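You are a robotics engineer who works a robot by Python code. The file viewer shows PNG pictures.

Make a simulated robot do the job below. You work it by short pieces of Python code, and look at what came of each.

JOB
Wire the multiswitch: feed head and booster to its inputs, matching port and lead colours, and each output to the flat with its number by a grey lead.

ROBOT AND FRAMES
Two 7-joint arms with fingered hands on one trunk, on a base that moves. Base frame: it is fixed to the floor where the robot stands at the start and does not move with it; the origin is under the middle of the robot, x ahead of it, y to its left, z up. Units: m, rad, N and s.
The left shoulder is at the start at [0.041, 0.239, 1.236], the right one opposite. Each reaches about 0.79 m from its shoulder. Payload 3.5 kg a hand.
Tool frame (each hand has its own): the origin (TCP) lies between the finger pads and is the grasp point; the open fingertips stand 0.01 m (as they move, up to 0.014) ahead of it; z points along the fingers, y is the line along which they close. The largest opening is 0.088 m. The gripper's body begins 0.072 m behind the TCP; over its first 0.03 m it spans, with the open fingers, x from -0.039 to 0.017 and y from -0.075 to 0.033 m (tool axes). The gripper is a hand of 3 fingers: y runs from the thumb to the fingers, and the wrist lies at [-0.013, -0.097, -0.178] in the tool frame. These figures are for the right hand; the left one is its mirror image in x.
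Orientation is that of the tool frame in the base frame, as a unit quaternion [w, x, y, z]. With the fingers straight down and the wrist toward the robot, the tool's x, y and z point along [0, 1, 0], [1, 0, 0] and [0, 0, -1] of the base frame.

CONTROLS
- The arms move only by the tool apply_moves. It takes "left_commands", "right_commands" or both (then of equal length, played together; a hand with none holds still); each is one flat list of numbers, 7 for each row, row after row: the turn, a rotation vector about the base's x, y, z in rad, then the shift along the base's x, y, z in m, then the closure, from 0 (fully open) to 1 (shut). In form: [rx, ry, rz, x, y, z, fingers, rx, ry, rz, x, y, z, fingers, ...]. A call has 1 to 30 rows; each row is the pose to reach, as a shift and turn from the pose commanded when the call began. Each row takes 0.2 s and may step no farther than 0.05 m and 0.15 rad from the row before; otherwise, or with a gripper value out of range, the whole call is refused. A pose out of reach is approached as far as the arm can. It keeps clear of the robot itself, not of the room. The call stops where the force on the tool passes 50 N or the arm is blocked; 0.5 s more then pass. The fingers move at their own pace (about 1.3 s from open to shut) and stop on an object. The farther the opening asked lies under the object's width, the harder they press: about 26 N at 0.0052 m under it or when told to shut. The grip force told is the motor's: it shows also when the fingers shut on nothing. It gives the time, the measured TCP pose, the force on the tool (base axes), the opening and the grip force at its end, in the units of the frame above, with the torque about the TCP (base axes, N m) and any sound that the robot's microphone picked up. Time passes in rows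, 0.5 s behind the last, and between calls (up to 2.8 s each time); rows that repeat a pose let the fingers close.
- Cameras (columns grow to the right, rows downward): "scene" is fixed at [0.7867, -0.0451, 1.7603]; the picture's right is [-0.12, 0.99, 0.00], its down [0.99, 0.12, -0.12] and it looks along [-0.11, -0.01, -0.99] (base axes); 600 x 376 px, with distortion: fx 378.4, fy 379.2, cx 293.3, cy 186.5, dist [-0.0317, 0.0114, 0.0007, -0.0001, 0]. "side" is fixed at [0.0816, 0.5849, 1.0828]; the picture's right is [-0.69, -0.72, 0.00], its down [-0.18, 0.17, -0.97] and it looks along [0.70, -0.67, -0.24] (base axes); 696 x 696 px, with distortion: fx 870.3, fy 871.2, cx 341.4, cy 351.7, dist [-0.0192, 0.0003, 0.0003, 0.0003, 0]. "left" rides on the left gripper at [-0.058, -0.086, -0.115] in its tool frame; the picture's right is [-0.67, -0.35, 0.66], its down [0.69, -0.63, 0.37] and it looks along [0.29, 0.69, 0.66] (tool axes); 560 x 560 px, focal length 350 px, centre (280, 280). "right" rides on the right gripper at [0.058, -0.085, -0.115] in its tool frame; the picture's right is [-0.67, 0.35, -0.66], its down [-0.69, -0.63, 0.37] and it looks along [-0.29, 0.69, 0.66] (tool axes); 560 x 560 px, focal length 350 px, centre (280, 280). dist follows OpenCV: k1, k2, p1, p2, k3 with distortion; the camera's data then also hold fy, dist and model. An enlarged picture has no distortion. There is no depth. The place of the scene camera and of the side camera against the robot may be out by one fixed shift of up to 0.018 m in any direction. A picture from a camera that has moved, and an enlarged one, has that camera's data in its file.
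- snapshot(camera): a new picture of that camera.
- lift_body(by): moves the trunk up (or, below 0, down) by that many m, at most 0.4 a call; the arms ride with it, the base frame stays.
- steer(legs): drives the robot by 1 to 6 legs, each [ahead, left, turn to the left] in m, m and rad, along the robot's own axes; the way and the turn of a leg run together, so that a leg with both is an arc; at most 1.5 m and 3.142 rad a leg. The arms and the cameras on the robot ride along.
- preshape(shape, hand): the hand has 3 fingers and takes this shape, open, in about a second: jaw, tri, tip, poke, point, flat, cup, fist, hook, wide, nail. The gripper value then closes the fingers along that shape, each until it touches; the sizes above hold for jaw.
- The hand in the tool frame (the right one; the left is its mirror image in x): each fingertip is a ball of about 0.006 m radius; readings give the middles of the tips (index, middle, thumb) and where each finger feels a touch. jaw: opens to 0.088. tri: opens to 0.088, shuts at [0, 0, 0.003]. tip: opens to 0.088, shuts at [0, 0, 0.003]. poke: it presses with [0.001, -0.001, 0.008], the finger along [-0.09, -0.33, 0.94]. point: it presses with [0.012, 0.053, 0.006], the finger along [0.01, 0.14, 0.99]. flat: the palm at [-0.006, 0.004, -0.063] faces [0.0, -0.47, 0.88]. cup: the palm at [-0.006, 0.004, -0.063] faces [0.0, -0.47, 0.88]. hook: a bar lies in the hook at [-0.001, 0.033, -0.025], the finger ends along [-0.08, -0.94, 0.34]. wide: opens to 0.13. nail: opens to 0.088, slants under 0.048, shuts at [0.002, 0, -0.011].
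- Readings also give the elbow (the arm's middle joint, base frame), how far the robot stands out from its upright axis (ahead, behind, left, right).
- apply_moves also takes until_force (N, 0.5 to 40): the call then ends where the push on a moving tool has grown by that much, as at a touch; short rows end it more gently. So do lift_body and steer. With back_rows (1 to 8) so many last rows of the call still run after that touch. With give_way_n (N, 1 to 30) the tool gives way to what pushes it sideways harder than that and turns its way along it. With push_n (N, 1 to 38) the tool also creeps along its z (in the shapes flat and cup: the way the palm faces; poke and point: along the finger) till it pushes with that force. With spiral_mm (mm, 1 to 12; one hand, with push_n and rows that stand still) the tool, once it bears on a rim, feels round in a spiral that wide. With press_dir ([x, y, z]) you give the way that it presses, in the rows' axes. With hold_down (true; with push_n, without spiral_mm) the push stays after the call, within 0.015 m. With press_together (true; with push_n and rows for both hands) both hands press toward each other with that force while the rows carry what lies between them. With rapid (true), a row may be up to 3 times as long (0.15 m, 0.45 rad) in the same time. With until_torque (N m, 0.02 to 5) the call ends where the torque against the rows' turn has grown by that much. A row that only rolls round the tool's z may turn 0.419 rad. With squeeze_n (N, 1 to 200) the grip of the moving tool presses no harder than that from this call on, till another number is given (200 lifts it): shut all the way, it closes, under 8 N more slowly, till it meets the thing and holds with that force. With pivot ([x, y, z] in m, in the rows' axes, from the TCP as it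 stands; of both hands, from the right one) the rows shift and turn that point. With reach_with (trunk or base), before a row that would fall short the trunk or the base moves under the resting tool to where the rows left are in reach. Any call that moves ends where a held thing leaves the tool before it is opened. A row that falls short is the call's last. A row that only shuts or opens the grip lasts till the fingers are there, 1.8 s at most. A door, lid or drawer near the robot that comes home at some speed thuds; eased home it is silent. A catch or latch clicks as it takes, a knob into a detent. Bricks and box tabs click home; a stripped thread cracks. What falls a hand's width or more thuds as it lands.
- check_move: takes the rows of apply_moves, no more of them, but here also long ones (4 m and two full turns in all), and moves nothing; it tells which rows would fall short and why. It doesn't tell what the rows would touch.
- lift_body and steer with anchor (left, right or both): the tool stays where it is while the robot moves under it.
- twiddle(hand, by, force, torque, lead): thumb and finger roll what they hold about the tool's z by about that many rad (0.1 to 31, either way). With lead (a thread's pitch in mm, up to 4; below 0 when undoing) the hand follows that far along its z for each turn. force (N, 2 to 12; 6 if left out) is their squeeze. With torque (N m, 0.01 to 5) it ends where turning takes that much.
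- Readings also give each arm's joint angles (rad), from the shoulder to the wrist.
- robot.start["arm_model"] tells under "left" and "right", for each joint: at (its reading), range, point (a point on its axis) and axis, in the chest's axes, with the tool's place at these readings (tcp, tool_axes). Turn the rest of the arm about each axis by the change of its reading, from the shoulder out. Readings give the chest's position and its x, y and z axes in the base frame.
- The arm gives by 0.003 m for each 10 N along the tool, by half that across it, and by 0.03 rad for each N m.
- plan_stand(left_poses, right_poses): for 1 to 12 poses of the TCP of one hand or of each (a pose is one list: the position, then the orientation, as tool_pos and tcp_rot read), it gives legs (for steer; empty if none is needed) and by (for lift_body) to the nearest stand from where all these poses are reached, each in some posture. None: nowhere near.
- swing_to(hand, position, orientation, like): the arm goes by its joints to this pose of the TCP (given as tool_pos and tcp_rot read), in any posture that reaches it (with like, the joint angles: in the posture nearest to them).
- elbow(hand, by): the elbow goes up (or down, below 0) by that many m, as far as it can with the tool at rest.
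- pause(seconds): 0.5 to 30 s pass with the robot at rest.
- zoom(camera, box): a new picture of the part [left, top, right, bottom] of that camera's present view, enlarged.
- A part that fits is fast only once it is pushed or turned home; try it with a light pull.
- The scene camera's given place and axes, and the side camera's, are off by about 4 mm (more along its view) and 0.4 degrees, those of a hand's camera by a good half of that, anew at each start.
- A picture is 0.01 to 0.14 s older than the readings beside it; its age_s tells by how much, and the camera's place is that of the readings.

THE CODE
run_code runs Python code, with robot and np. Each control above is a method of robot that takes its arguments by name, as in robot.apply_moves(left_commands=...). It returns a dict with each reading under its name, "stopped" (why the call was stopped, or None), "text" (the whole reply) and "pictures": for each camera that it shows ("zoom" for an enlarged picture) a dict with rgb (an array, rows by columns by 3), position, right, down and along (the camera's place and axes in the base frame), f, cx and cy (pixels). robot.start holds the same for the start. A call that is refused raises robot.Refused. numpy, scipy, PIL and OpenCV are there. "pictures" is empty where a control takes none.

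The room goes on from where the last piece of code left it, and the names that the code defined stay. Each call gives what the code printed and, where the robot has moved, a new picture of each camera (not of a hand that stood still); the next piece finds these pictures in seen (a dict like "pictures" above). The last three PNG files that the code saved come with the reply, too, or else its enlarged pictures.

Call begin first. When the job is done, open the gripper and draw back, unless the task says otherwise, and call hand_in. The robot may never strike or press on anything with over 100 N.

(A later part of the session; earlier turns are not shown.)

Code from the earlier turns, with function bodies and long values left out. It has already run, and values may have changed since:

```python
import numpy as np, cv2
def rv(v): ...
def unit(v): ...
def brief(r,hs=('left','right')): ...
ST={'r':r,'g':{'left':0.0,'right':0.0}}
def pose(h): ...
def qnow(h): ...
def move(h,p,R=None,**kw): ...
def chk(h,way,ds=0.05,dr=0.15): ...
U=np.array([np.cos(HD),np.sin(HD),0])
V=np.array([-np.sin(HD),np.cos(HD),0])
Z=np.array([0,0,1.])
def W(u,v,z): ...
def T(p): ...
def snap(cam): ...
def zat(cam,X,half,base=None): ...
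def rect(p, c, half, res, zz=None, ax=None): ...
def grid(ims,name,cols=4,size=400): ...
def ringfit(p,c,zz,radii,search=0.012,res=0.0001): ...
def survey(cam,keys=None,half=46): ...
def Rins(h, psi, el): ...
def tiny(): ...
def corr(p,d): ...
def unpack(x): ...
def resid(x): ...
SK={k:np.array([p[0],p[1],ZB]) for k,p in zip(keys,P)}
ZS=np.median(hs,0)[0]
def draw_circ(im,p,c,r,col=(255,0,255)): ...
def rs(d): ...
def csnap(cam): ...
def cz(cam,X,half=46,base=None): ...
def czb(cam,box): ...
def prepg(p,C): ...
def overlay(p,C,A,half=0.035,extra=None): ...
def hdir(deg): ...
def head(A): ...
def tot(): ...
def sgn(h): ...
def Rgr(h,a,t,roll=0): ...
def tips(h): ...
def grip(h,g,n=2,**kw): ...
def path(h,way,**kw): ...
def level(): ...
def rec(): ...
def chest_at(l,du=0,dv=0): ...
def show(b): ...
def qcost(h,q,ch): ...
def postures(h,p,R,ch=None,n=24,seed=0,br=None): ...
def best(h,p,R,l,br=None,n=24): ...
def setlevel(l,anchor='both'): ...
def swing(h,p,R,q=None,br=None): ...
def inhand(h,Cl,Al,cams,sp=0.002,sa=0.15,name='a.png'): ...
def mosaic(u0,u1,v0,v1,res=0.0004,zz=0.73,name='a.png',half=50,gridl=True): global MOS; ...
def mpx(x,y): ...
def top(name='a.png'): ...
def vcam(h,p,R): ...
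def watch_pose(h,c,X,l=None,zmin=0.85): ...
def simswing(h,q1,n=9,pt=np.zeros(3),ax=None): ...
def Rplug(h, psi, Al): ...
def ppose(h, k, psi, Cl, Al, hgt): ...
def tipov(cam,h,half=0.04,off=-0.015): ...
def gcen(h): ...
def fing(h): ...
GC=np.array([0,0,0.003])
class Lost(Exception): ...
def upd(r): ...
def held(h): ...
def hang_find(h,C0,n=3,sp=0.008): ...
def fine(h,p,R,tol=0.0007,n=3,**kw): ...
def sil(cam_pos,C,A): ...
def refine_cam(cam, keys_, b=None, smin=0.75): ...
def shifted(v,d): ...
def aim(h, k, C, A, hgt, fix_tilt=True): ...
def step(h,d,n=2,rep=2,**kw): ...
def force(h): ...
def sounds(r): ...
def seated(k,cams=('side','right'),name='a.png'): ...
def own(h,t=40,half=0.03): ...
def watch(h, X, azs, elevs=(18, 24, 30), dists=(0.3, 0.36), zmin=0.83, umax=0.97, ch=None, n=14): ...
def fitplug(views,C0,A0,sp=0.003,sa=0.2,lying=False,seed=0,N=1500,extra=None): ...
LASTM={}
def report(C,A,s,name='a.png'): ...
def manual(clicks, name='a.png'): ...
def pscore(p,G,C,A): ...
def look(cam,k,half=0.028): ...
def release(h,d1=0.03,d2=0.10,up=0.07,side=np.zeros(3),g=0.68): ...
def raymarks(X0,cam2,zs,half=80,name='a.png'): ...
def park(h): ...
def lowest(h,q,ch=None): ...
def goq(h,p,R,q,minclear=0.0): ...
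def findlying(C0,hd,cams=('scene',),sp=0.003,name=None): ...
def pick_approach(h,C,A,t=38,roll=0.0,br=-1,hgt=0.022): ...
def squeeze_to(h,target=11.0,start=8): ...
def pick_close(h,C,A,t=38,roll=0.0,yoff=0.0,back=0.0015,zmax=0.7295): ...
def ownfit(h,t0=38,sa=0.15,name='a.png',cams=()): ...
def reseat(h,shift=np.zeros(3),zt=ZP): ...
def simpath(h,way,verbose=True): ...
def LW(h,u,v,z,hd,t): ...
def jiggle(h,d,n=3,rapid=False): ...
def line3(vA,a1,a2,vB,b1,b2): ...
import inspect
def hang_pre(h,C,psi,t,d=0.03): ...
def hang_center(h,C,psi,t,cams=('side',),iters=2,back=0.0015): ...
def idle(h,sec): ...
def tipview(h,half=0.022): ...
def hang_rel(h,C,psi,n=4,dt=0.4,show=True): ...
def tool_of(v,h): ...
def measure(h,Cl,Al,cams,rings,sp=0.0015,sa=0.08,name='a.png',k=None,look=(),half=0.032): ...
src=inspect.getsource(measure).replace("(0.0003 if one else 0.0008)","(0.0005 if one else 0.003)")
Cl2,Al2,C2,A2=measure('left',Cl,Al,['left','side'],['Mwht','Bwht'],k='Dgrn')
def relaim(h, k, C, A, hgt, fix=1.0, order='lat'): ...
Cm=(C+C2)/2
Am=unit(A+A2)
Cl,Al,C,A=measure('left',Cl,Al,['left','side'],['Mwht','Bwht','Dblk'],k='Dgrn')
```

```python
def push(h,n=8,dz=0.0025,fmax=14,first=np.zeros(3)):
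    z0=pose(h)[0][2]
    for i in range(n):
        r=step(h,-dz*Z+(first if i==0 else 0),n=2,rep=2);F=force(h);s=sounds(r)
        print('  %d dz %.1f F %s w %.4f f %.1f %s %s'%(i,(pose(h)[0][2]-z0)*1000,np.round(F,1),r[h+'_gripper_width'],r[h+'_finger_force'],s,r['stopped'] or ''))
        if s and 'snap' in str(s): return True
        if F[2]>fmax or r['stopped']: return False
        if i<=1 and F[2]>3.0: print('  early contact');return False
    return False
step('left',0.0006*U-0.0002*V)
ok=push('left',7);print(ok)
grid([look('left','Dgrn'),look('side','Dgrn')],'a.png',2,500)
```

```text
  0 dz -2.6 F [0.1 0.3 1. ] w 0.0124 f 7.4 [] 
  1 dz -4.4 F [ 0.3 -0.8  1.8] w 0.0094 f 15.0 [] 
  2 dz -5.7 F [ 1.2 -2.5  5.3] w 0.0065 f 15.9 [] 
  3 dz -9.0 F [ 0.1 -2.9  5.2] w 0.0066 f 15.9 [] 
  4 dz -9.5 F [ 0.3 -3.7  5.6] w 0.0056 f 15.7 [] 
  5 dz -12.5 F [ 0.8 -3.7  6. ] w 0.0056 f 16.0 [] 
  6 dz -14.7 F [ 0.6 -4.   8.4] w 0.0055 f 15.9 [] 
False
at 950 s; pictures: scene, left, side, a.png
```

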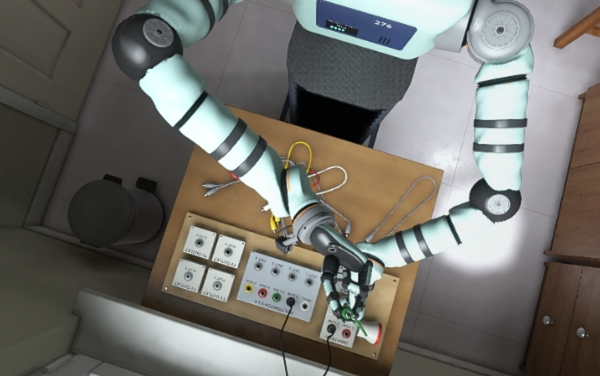

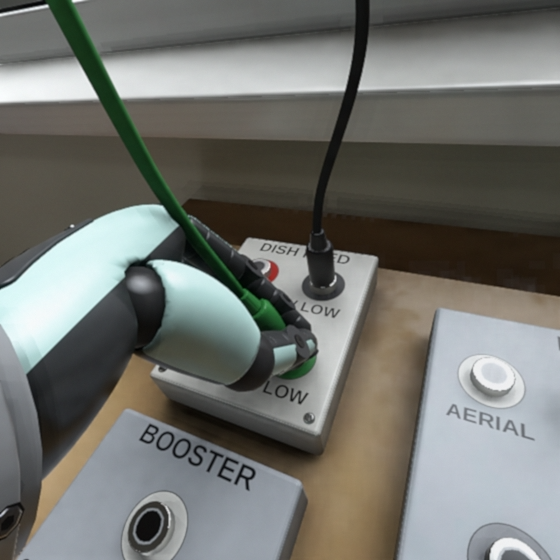

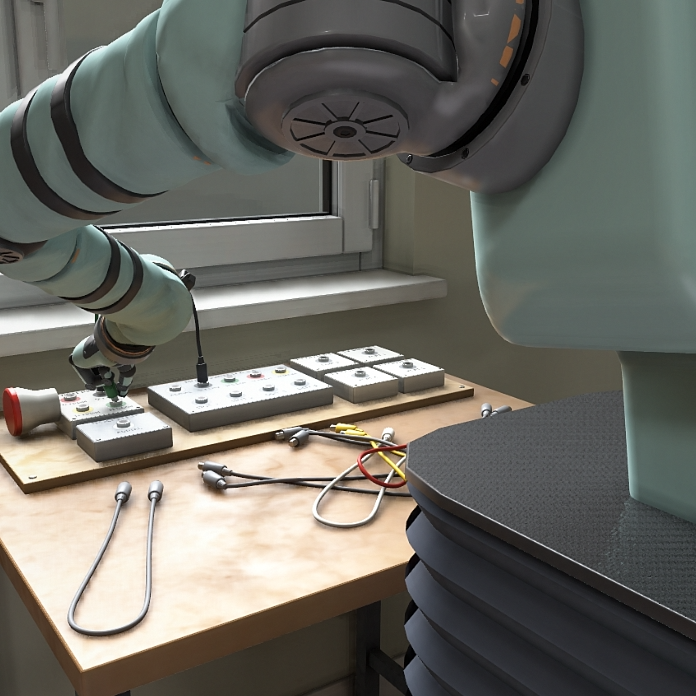

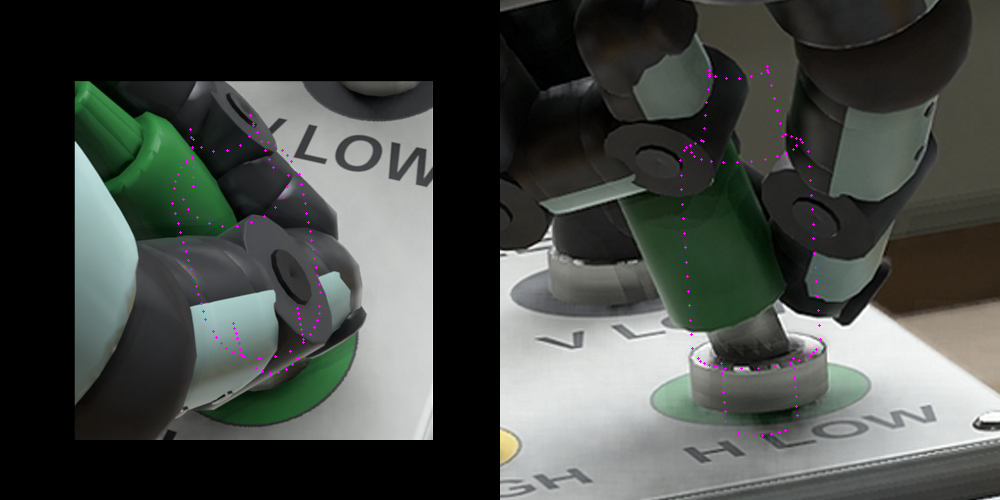

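```python
r=step('left',0.003*Z);print(force('left'))
p,R=pose('right')
Rr=Rgr('right',hdir(20),np.radians(125))
print(show(best('right',W(0.935,0.26,1.272),Rr,level(),br=-1)), chk('right',[(W(0.935,0.26,1.272),Rr)])['text'][:200])
r=move('right',W(0.935,0.26,1.268),Rr,ds=0.008,dr=0.04);fing('right');brief(r,('right',))
ST['g']['left']=0.66;ST['r']=robot.apply_moves(left_commands=[0,0,0,0,0,0,0.66]*4)
fing('left')
grid([look('left','Dgrn',0.04),look('side','Dgrn',0.04)],'a.png',2,500)
```

```text
[ 1.4489 -5.4177  2.74  ]
0.04 q=[ 1.75  0.34 -1.07  0.91 -2.04 -0.41  1.78] elbow=[ 0.63 -0.09  1.14] every row is in reach
right fingertips at the last pose, as now bent (base frame): [[0.966, 0.1, 1.274], [0.921, 0.08, 1.249], [0.968, 0.079, 1.273]]
  t 957.0 w 0.0077 f 9.1 tips [[-0.0002, 0.0101, 0.004], [-0.0001, -0.011, 0.0022]] touch [[0.0009, 0.0058, 0.0045], None, [0.0005, -0.0056, 0.0023]] F [-0.8, -0.9, -0.6]
stopped: None | base [0.259, 0.0597, -0.177] chest [0.2867, 0.0576, 1.1192] out [0.712, 0.242, 0.418, 0.3]
  right [0.9653, 0.0893, 1.2691] [0.885, -0.041, 0.459, 0.075] F [-0.8, -0.9, -0.6] w 0.0077 9.1 elbow [0.5899, -0.1837, 1.2321] q [2.11, 0.382, -1.901, 0.958, -1.012, -0.883, 1.772]
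  t 959.5 w 0.029 f 0.1 tips [[-0.0002, 0.0209, 0.0039], [0.0005, -0.0226, 0.0023]] touch None F [-0.2, -0.6, 0.19]
at 959 s; pictures: scene, right, left, side, a.png
```

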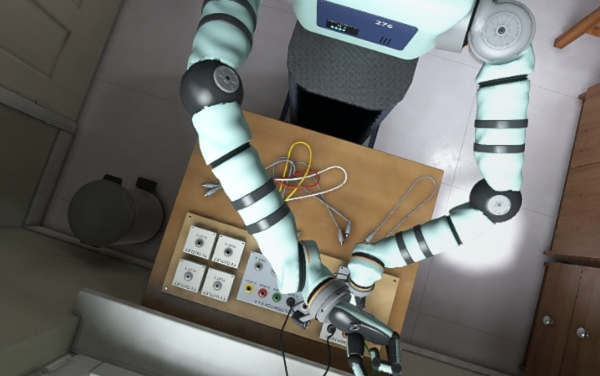

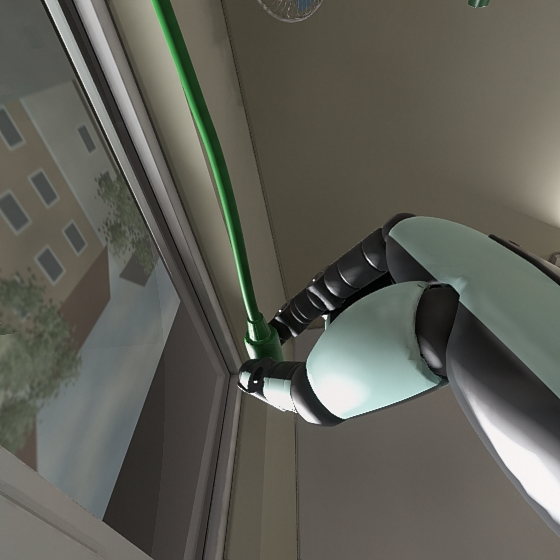

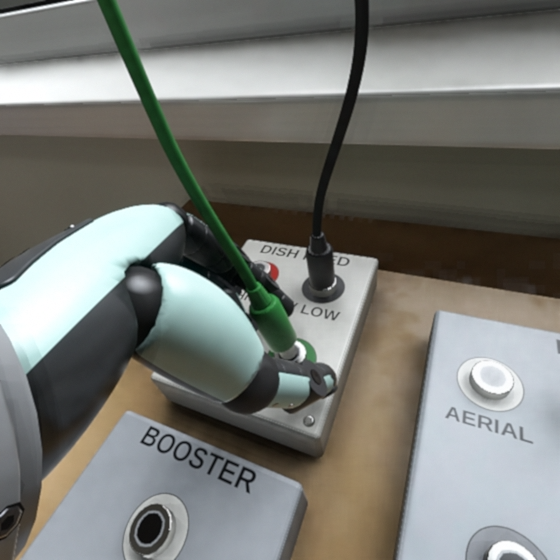

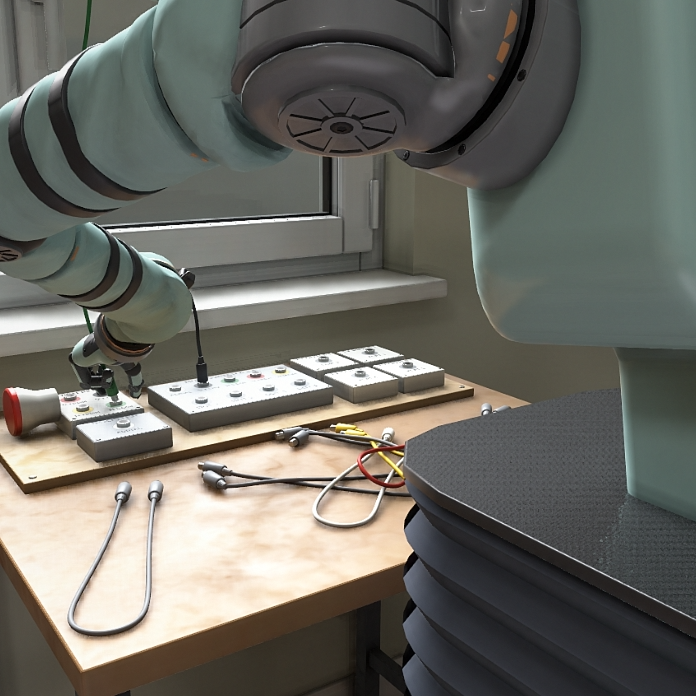

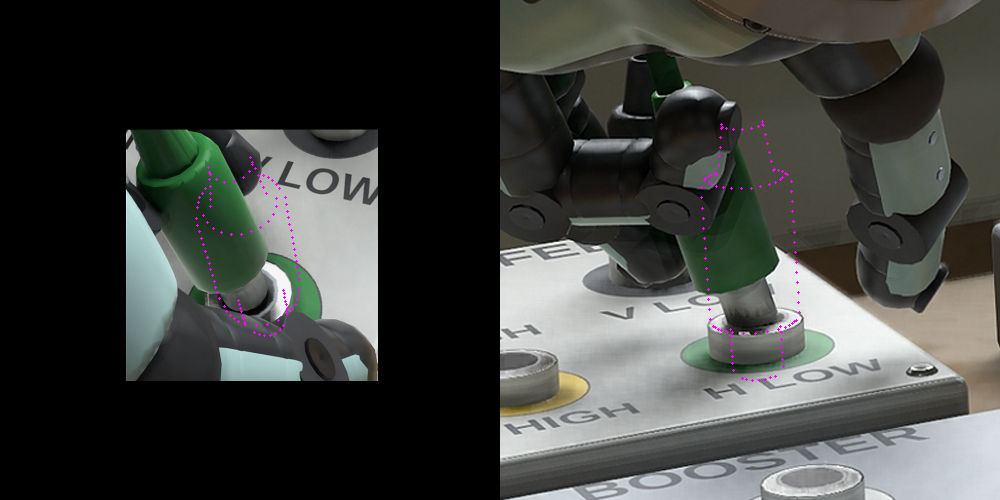

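```python
p,R=pose('left');print(T(p+R@GC))
step('left',(0.7835-(p+R@GC)[2])*Z,n=3)
ims=[]
for i in range(3):
    step('right',0.0025*Z,n=3,rep=4);print(T(pose('right')[0]),force('right'))
    ims+=[look('left','Dgrn',0.032),look('side','Dgrn',0.032)]
grid(ims,'a.png',2,400)
```

```text
[0.9411 0.2601 0.7689]
[0.9331 0.2617 1.2697] [ 0.2003  0.0163 -0.24  ]
[0.9323 0.2613 1.2731] [-0.3015  0.0363 -0.17  ]
[0.9338 0.261  1.2751] [-0.1448 -0.0977 -0.25  ]
at 965 s; pictures: scene, right, left, side, a.png
```

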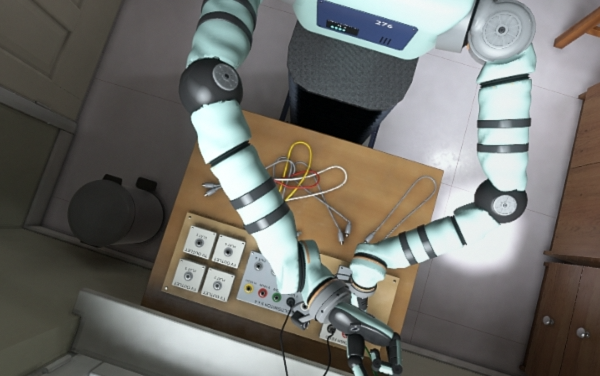

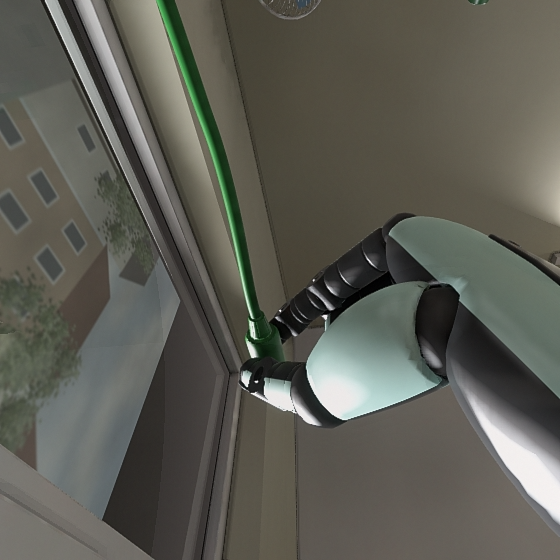

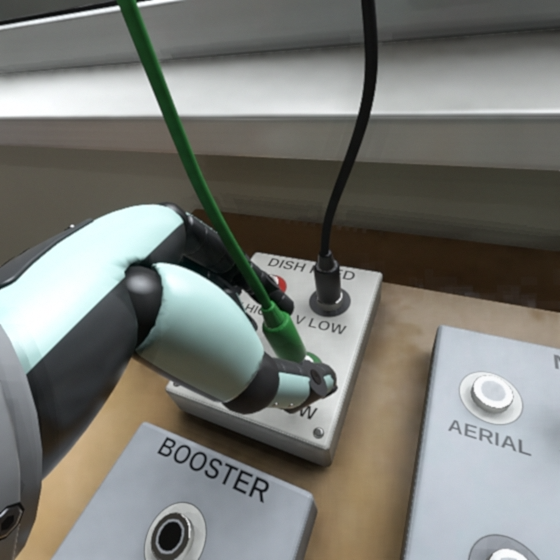

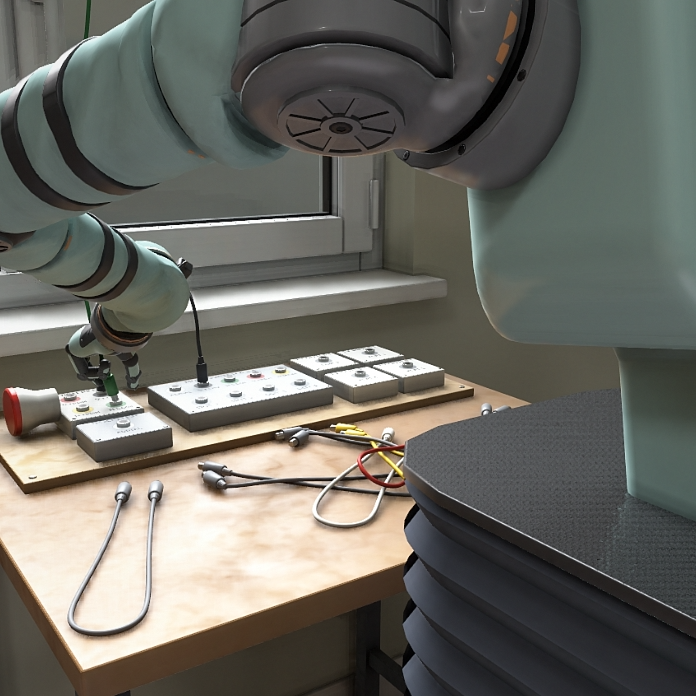

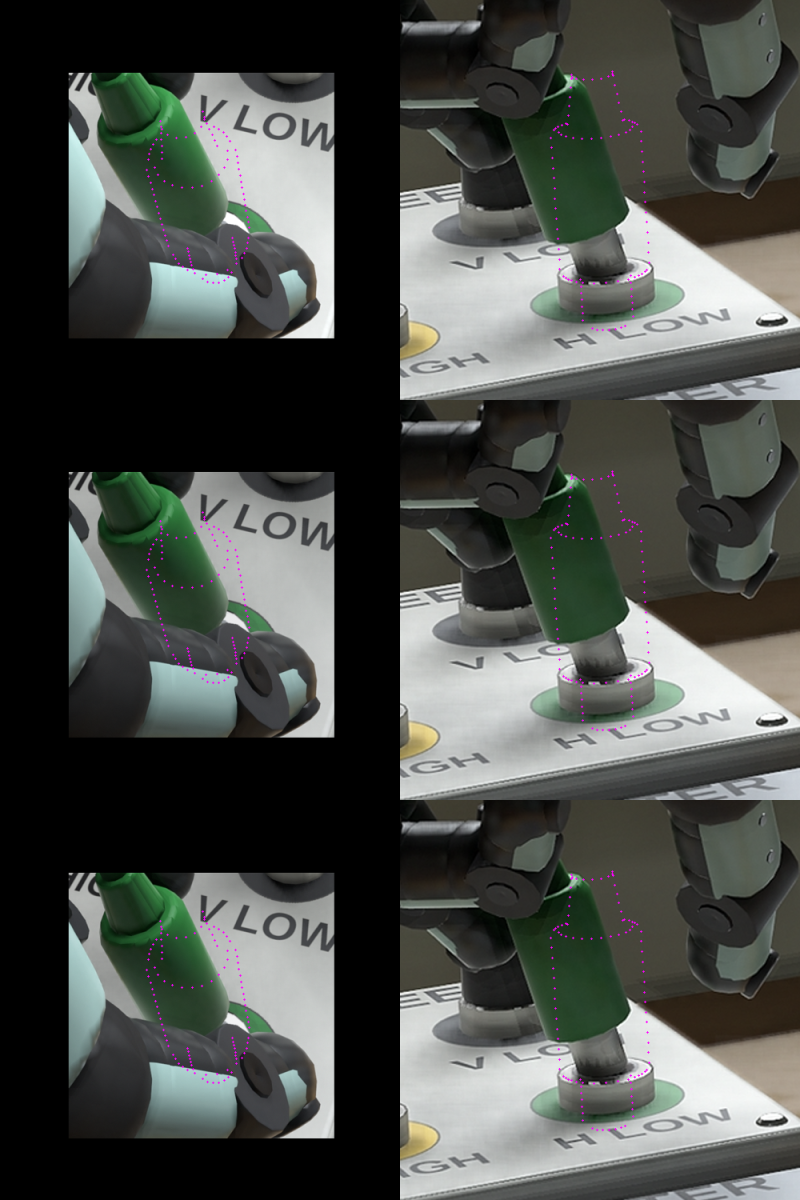

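```python
ims=[]
for d in (0.004,0.002,0.002):
    step('right',d*Z,n=3,rep=4);print(T(pose('right')[0]),force('right'))
    ims+=[look('left','Dgrn',0.032),look('side','Dgrn',0.032)]
grid(ims,'a.png',2,400)
```

```text
[0.9325 0.2606 1.2784] [ 0.0509  0.111  -0.05  ]
[0.9319 0.2605 1.2807] [-0.0303 -0.0564 -0.35  ]
[0.933  0.2617 1.2828] [ 0.0581  0.0716 -0.35  ]
at 970 s; pictures: scene, right, side, a.png
```

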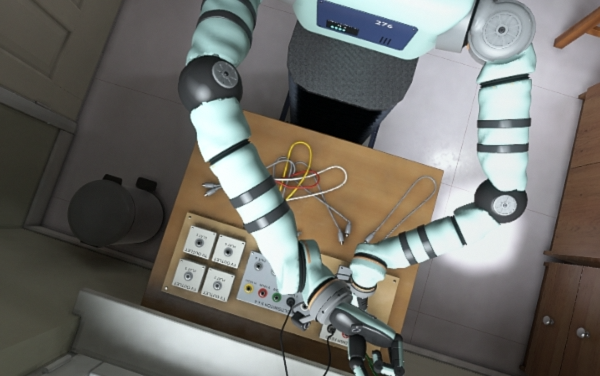

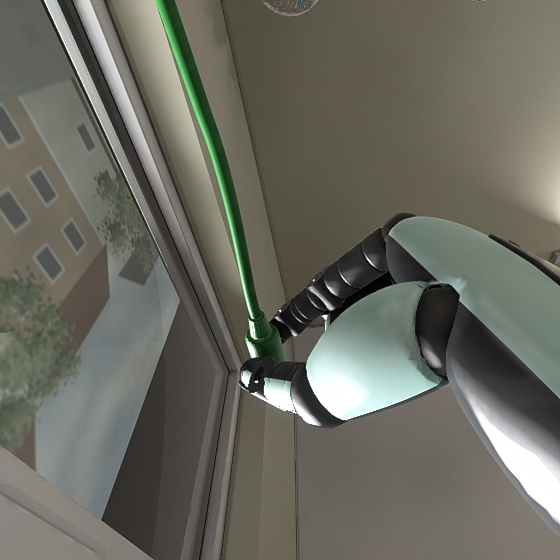

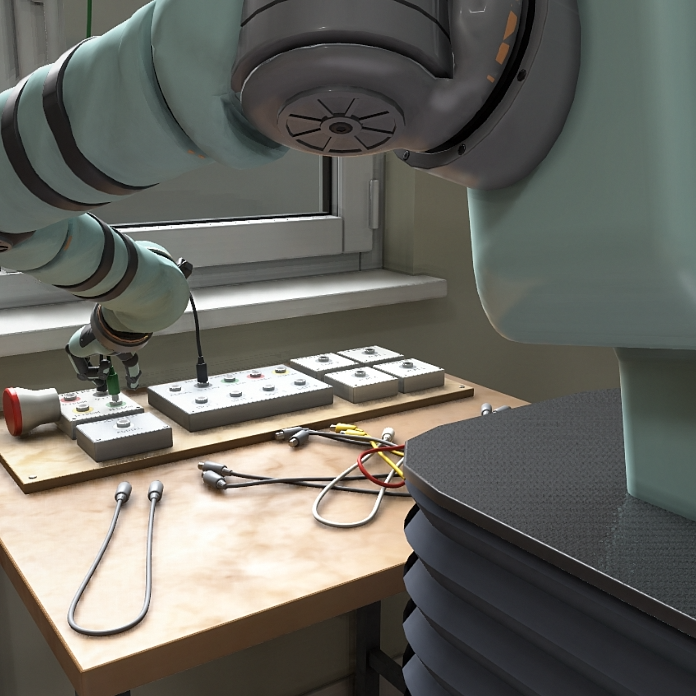

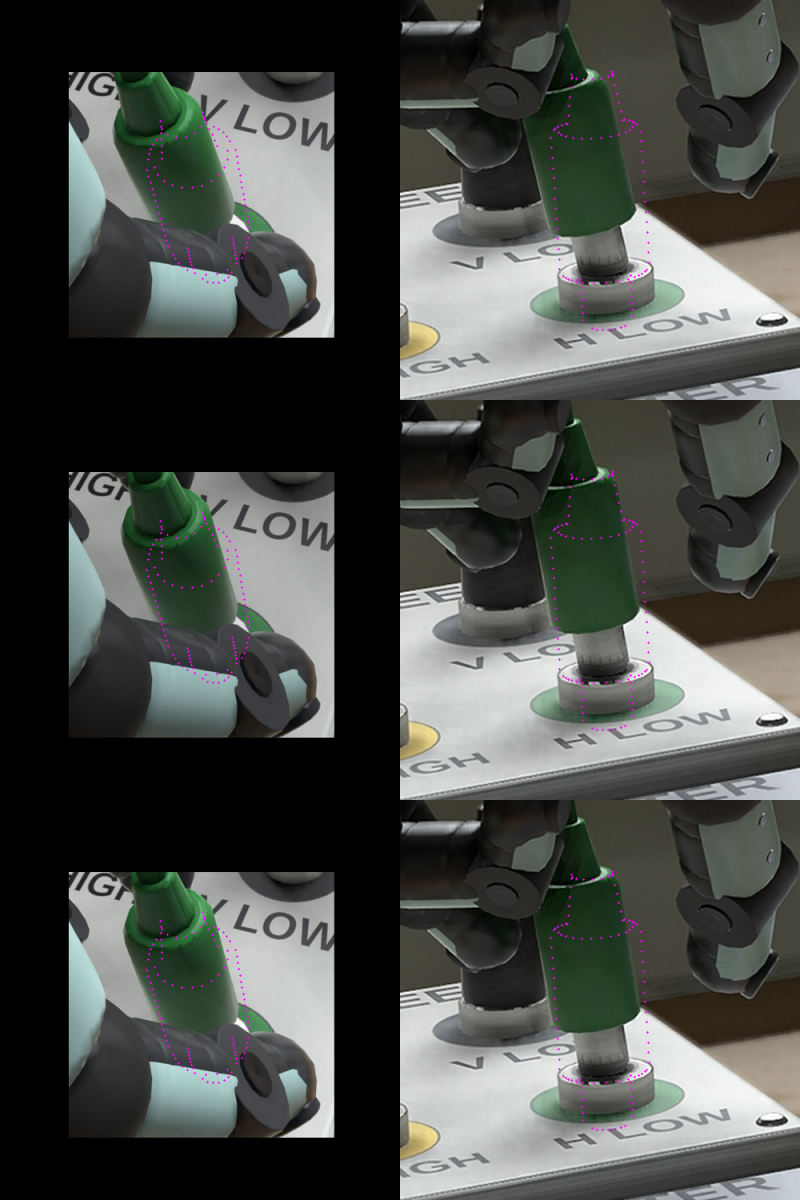

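```python
def free_fit(h,C0,A0=-Z,cams=('side',),rings=(),sp=0.002,sa=0.08,name='a.png',k=None,zprior=None):
    vw=[]
    for c in [h]+list(cams):
        b=csnap(c);d=np.zeros(3)
        if c in('left','right') and rings: d,used=refine_cam(c,rings,b)
        v=cz(c,C0,{'scene':50,'side':58,h:64}.get(c,46),b)
        if v is None: continue
        v=shifted(v,d);vw.append(v)
        if c==h: p,R=tool_of(v,h)
    ex=None if zprior is None else (lambda C_,A_:0.003*((C_[:,2]-zprior)/0.001)**2)
    C,A,s=fitplug(vw,C0,A0,sp=sp,sa=sa,N=1600,extra=ex)
    Cl,Al=R.T@(C-p),R.T@A;n=unit([-Al[2]*sgn(h),0,abs(Al[0])]);o=np.array([(Cl-GC)@n,(Cl-GC)[1],(Cl-GC)@Al])
    print('  C',T(C),'axis',T(A),s,'| outward %.1f lateral %.1f toward pin %.1f'%tuple(o*1000))
    if k: print('  tip - socket',np.round(T(C+0.021*A-np.r_[SK[k][:2],ZS])*1000,1))
    if name: grid([overlay(v,C,A,0.032,p+np.array([[0,0.012,0.003],[0,0,0.003],[0,-0.012,0.003]])@R.T) for v in vw],name,len(vw),500)
    return C,A,o,np.array([R@n,R[:,1],A])
Cf,Af,o,B_=free_fit('left',np.r_[SK['Dgrn'][:2],0.781]+0.003*V,rings=['Mwht','Bwht'],k='Dgrn',name='b.png')
step('left',(o-np.array([-0.0005,0.0003,0.002]))@B_)
upd(robot.pause(seconds=0.5))
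Cf,Af,o,B_=free_fit('left',Cf,Af,rings=['Mwht','Bwht'],k='Dgrn')
```

```text
C [0.9392 0.2673 0.7814] axis [-0.0275 -0.0844 -0.9961] [0.51, 0.64] | outward -4.7 lateral 1.7 toward pin 0.5
  tip - socket [ 0.1 -0.1 -0.2]
  C [0.9391 0.2673 0.7814] axis [-0.0306 -0.08   -0.9963] [0.54, 0.75] | outward -1.5 lateral 0.0 toward pin 3.0
  tip - socket [-0.   0.1 -0.2]
at 971 s; pictures: scene, left, side, b.png, a.png
```

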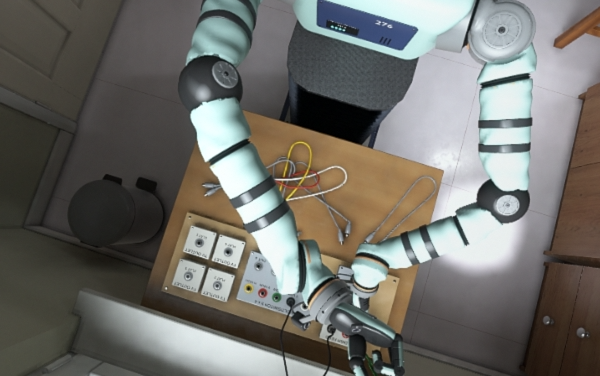

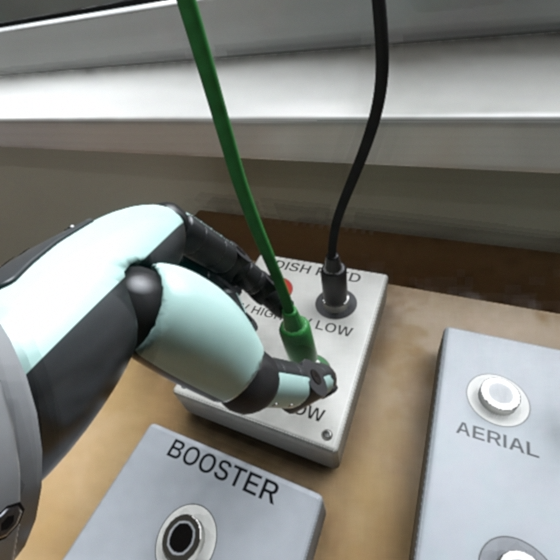

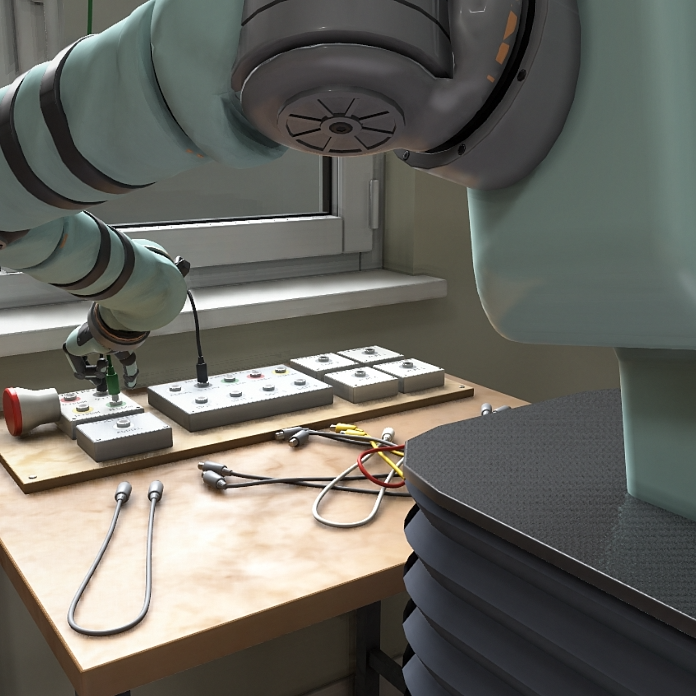

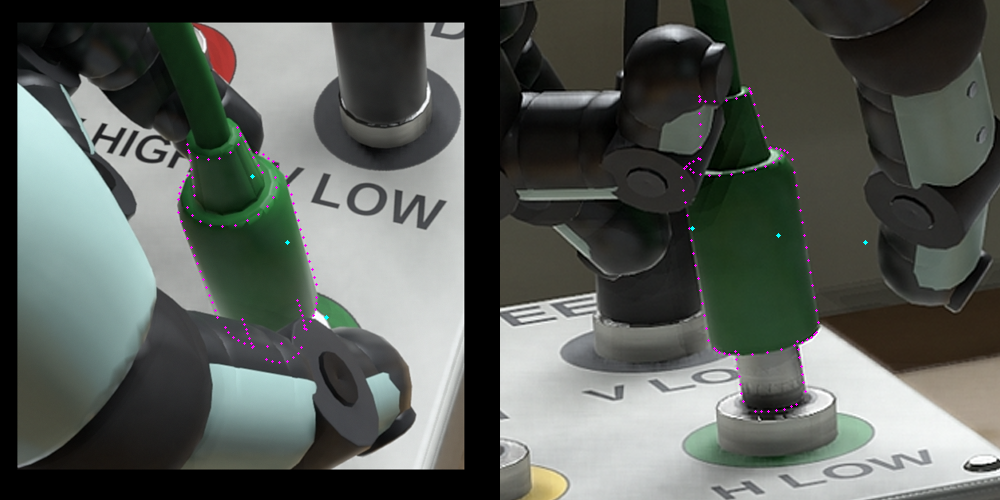

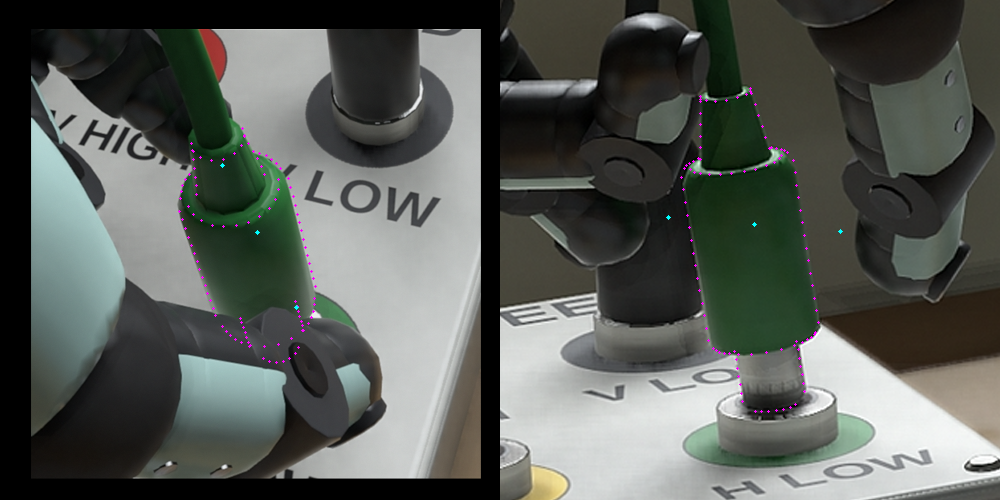

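```python
step('left',(o-np.array([-0.0002,0.0003,0.0022]))@B_)
grip('left',0.76,3)
Cf,Af,o,B_=free_fit('left',Cf,Af,rings=['Mwht','Bwht'],k='Dgrn',name='b.png')
r=grip('left',1.0,6,squeeze_n=5);fing('left');held('left')
Cl,Al,C,A=measure('left',np.array([0.001,0,0.004]),Al,['left','side'],['Mwht','Bwht'],k='Dgrn')
```

```text
C [0.9386 0.2666 0.782 ] axis [-0.0223 -0.0472 -0.9986] [0.51, 0.76] | outward -0.1 lateral -0.0 toward pin 1.0
  tip - socket [-0.4  0.1  0.4]
  t 975.5 w 0.0075 f 4.5 tips [[0.0007, 0.0091, 0.0043], [-0.0004, -0.0099, 0.0034]] touch [[0.0, 0.0071, 0.0041], None, [-0.0009, -0.0075, 0.0029]] F [-0.09, -0.08, 0.31]
  left shift [ 0.8 -1.2  0.8] ['Mwht']
  Cl [-0.0002  0.0001  0.0047] Al [ 0.5777 -0.0455  0.815 ] tilt 54.7 axis [-0.028  -0.0192 -0.9994] [0.73, 0.69]
  tip - socket (mm) [-0.3 -0.2  0.4]
  rel. to GC: outward 1.1 mm, toward pin 1.3 mm
at 976 s; pictures: scene, left, side, b.png, a.png
```

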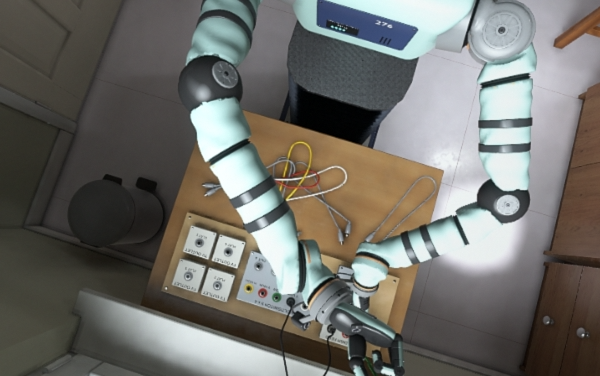

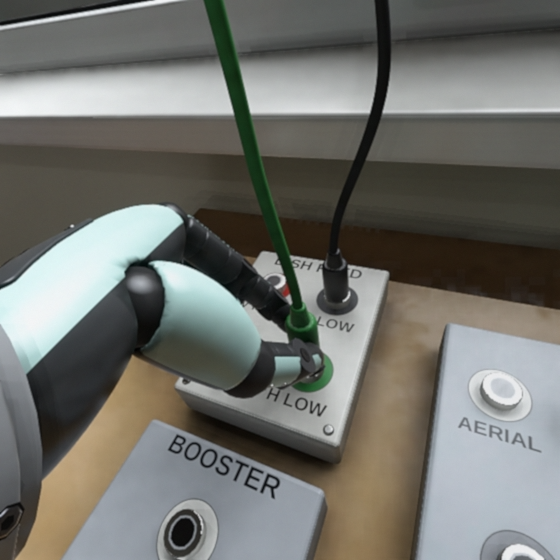

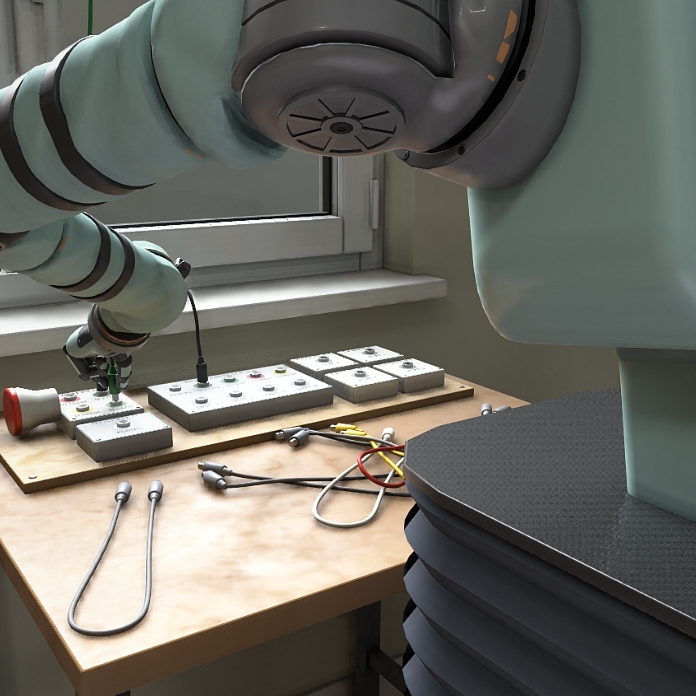

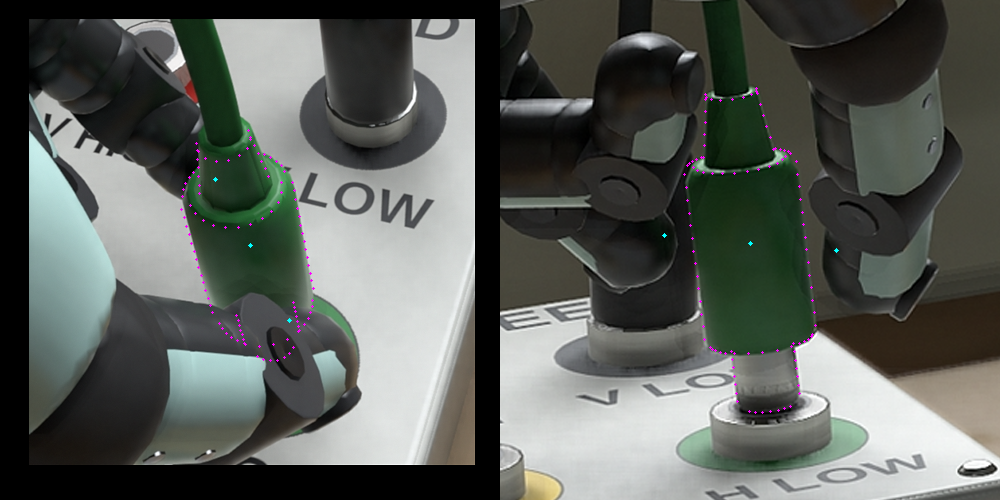

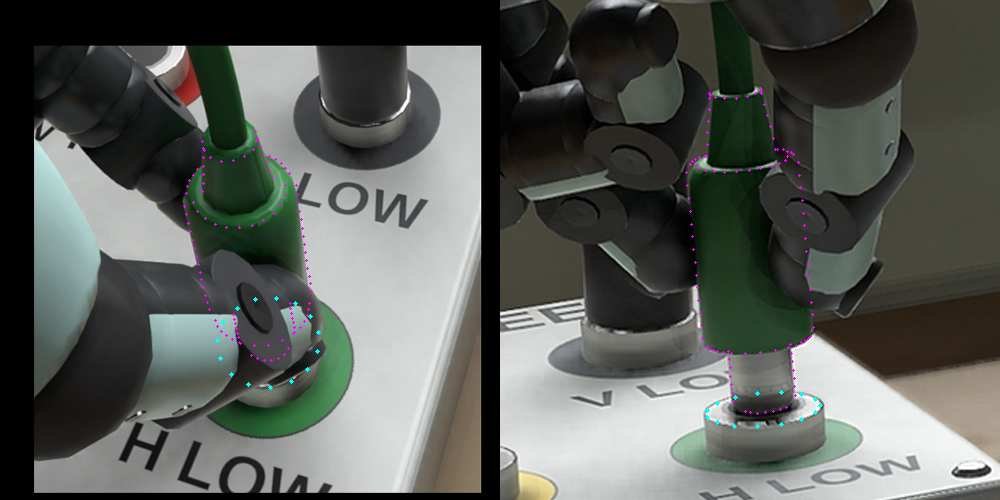

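```python
step('right',-0.014*Z,n=4)
r=grip('left',1.0,2,squeeze_n=7);fing('left')
step('left',0.0003*U+0.0002*V)
ok=push('left',3,dz=0.002,fmax=5);print(ok)
grid([look('left','Dgrn'),look('side','Dgrn')],'a.png',2,500)
```

```text
t 977.4 w 0.0096 f 7.3 tips [[-0.0011, 0.0099, 0.0028], [-0.0009, -0.0112, 0.0021]] touch [[-0.0018, 0.0062, 0.0044], None, [-0.0017, -0.0076, 0.0028]] F [-0.21, -0.14, 0.14]
  0 dz -0.7 F [-0.2 -0.3  0.8] w 0.0094 f 6.8 [] 
  1 dz -3.2 F [ 0.7 -0.1  2.4] w 0.0094 f 7.1 [] 
  2 dz -4.9 F [-0.6 -0.   4.7] w 0.0094 f 6.7 [] 
False
at 981 s; pictures: scene, right, left, side, a.png
```

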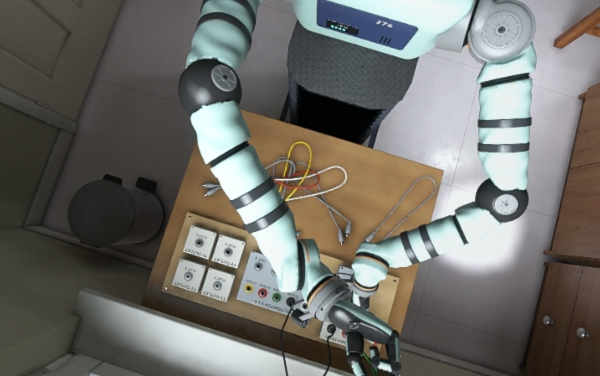

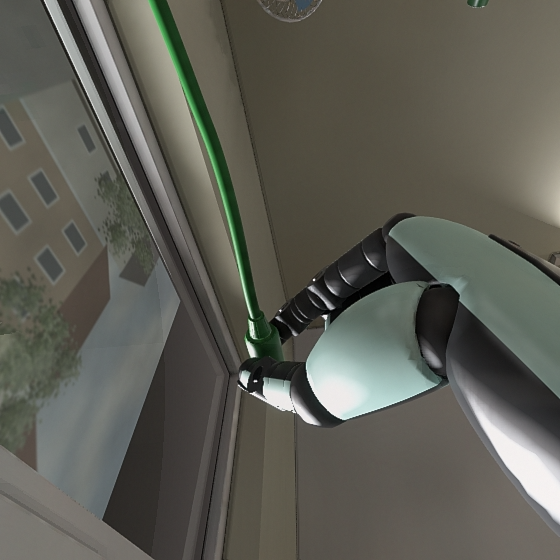

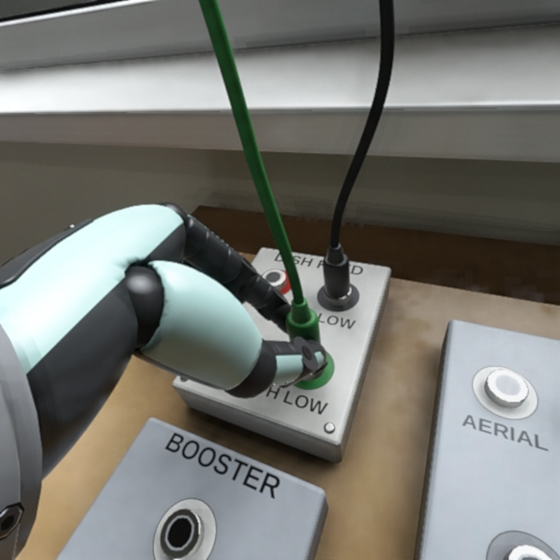

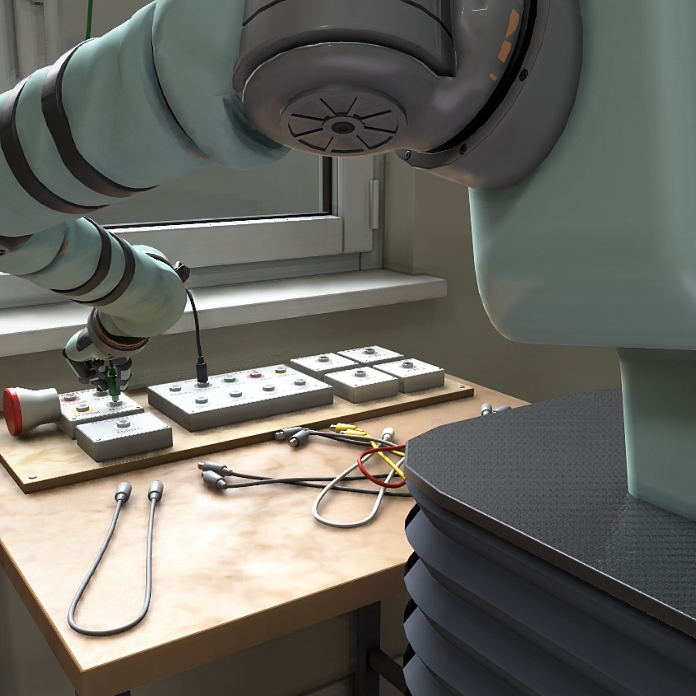

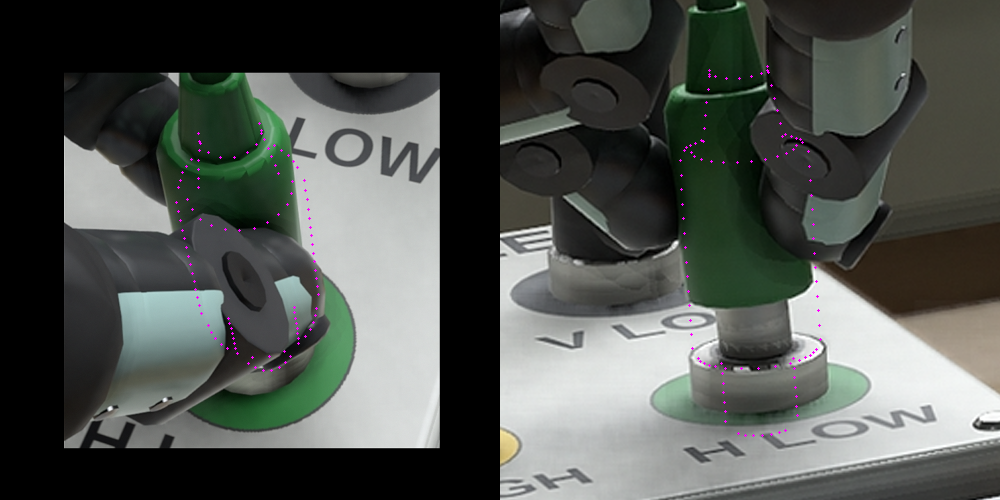

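```python
r=grip('left',1.0,2,squeeze_n=11);fing('left')
ok=push('left',5,dz=0.002,fmax=12,first=-0.0006*V);print(ok)
grid([look('left','Dgrn'),look('side','Dgrn')],'a.png',2,500)
```

```text
t 981.7 w 0.0093 f 10.8 tips [[0.0001, 0.0102, 0.0025], [-0.0015, -0.0102, 0.0017]] touch [[-0.0005, 0.0077, 0.0042], None, [-0.0011, -0.0075, 0.0031]] F [-0.58, 0.12, 4.2]
  0 dz 0.9 F [-1.3 -0.5  5.2] w 0.0093 f 11.4 [] 
  early contact
False
at 983 s; pictures: scene, side, a.png
```

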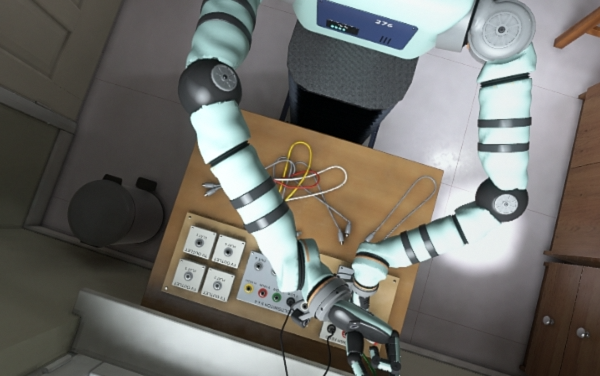

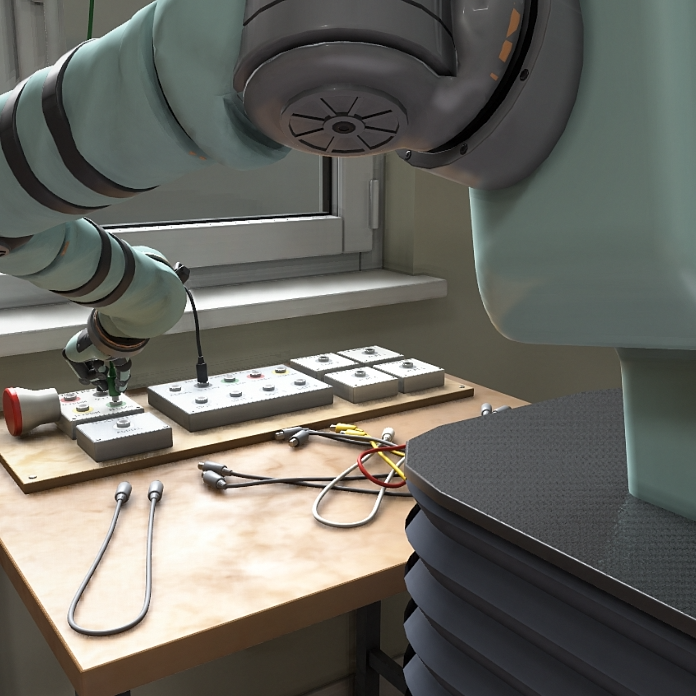

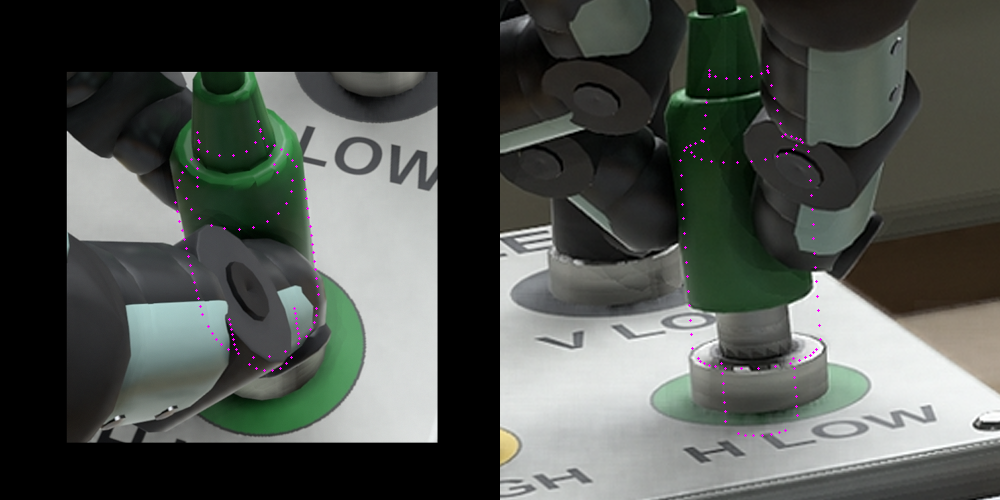

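```python
def push(h,n=8,dz=0.0025,fmax=14,first=np.zeros(3),early=False):
    z0=pose(h)[0][2]
    for i in range(n):
        r=step(h,-dz*Z+(first if i==0 else 0),n=2,rep=2);F=force(h);s=sounds(r)
        print('  %d dz %.1f F %s w %.4f f %.1f %s %s'%(i,(pose(h)[0][2]-z0)*1000,np.round(F,1),r[h+'_gripper_width'],r[h+'_finger_force'],s,r['stopped'] or ''))
        if s and 'snap' in str(s): return True
        if F[2]>fmax or r['stopped']: return False
    return False
ims=[]
r=step('left',0.0003*U-0.0012*V);print(force('left'),sounds(r));ims+=[look('left','Dgrn'),look('side','Dgrn')]
ok=push('left',2,dz=0.002,fmax=12);print(ok)
ims+=[look('left','Dgrn'),look('side','Dgrn')]
grid(ims,'a.png',2,500)
```

```text
[-0.4896  0.2866  6.97  ] []
  0 dz -1.7 F [-0.7  1.5  8.4] w 0.0092 f 11.6 [] 
  1 dz -2.6 F [-1.4  0.7 10.5] w 0.0092 f 10.6 [] 
False
at 985 s; pictures: scene, side, a.png
```

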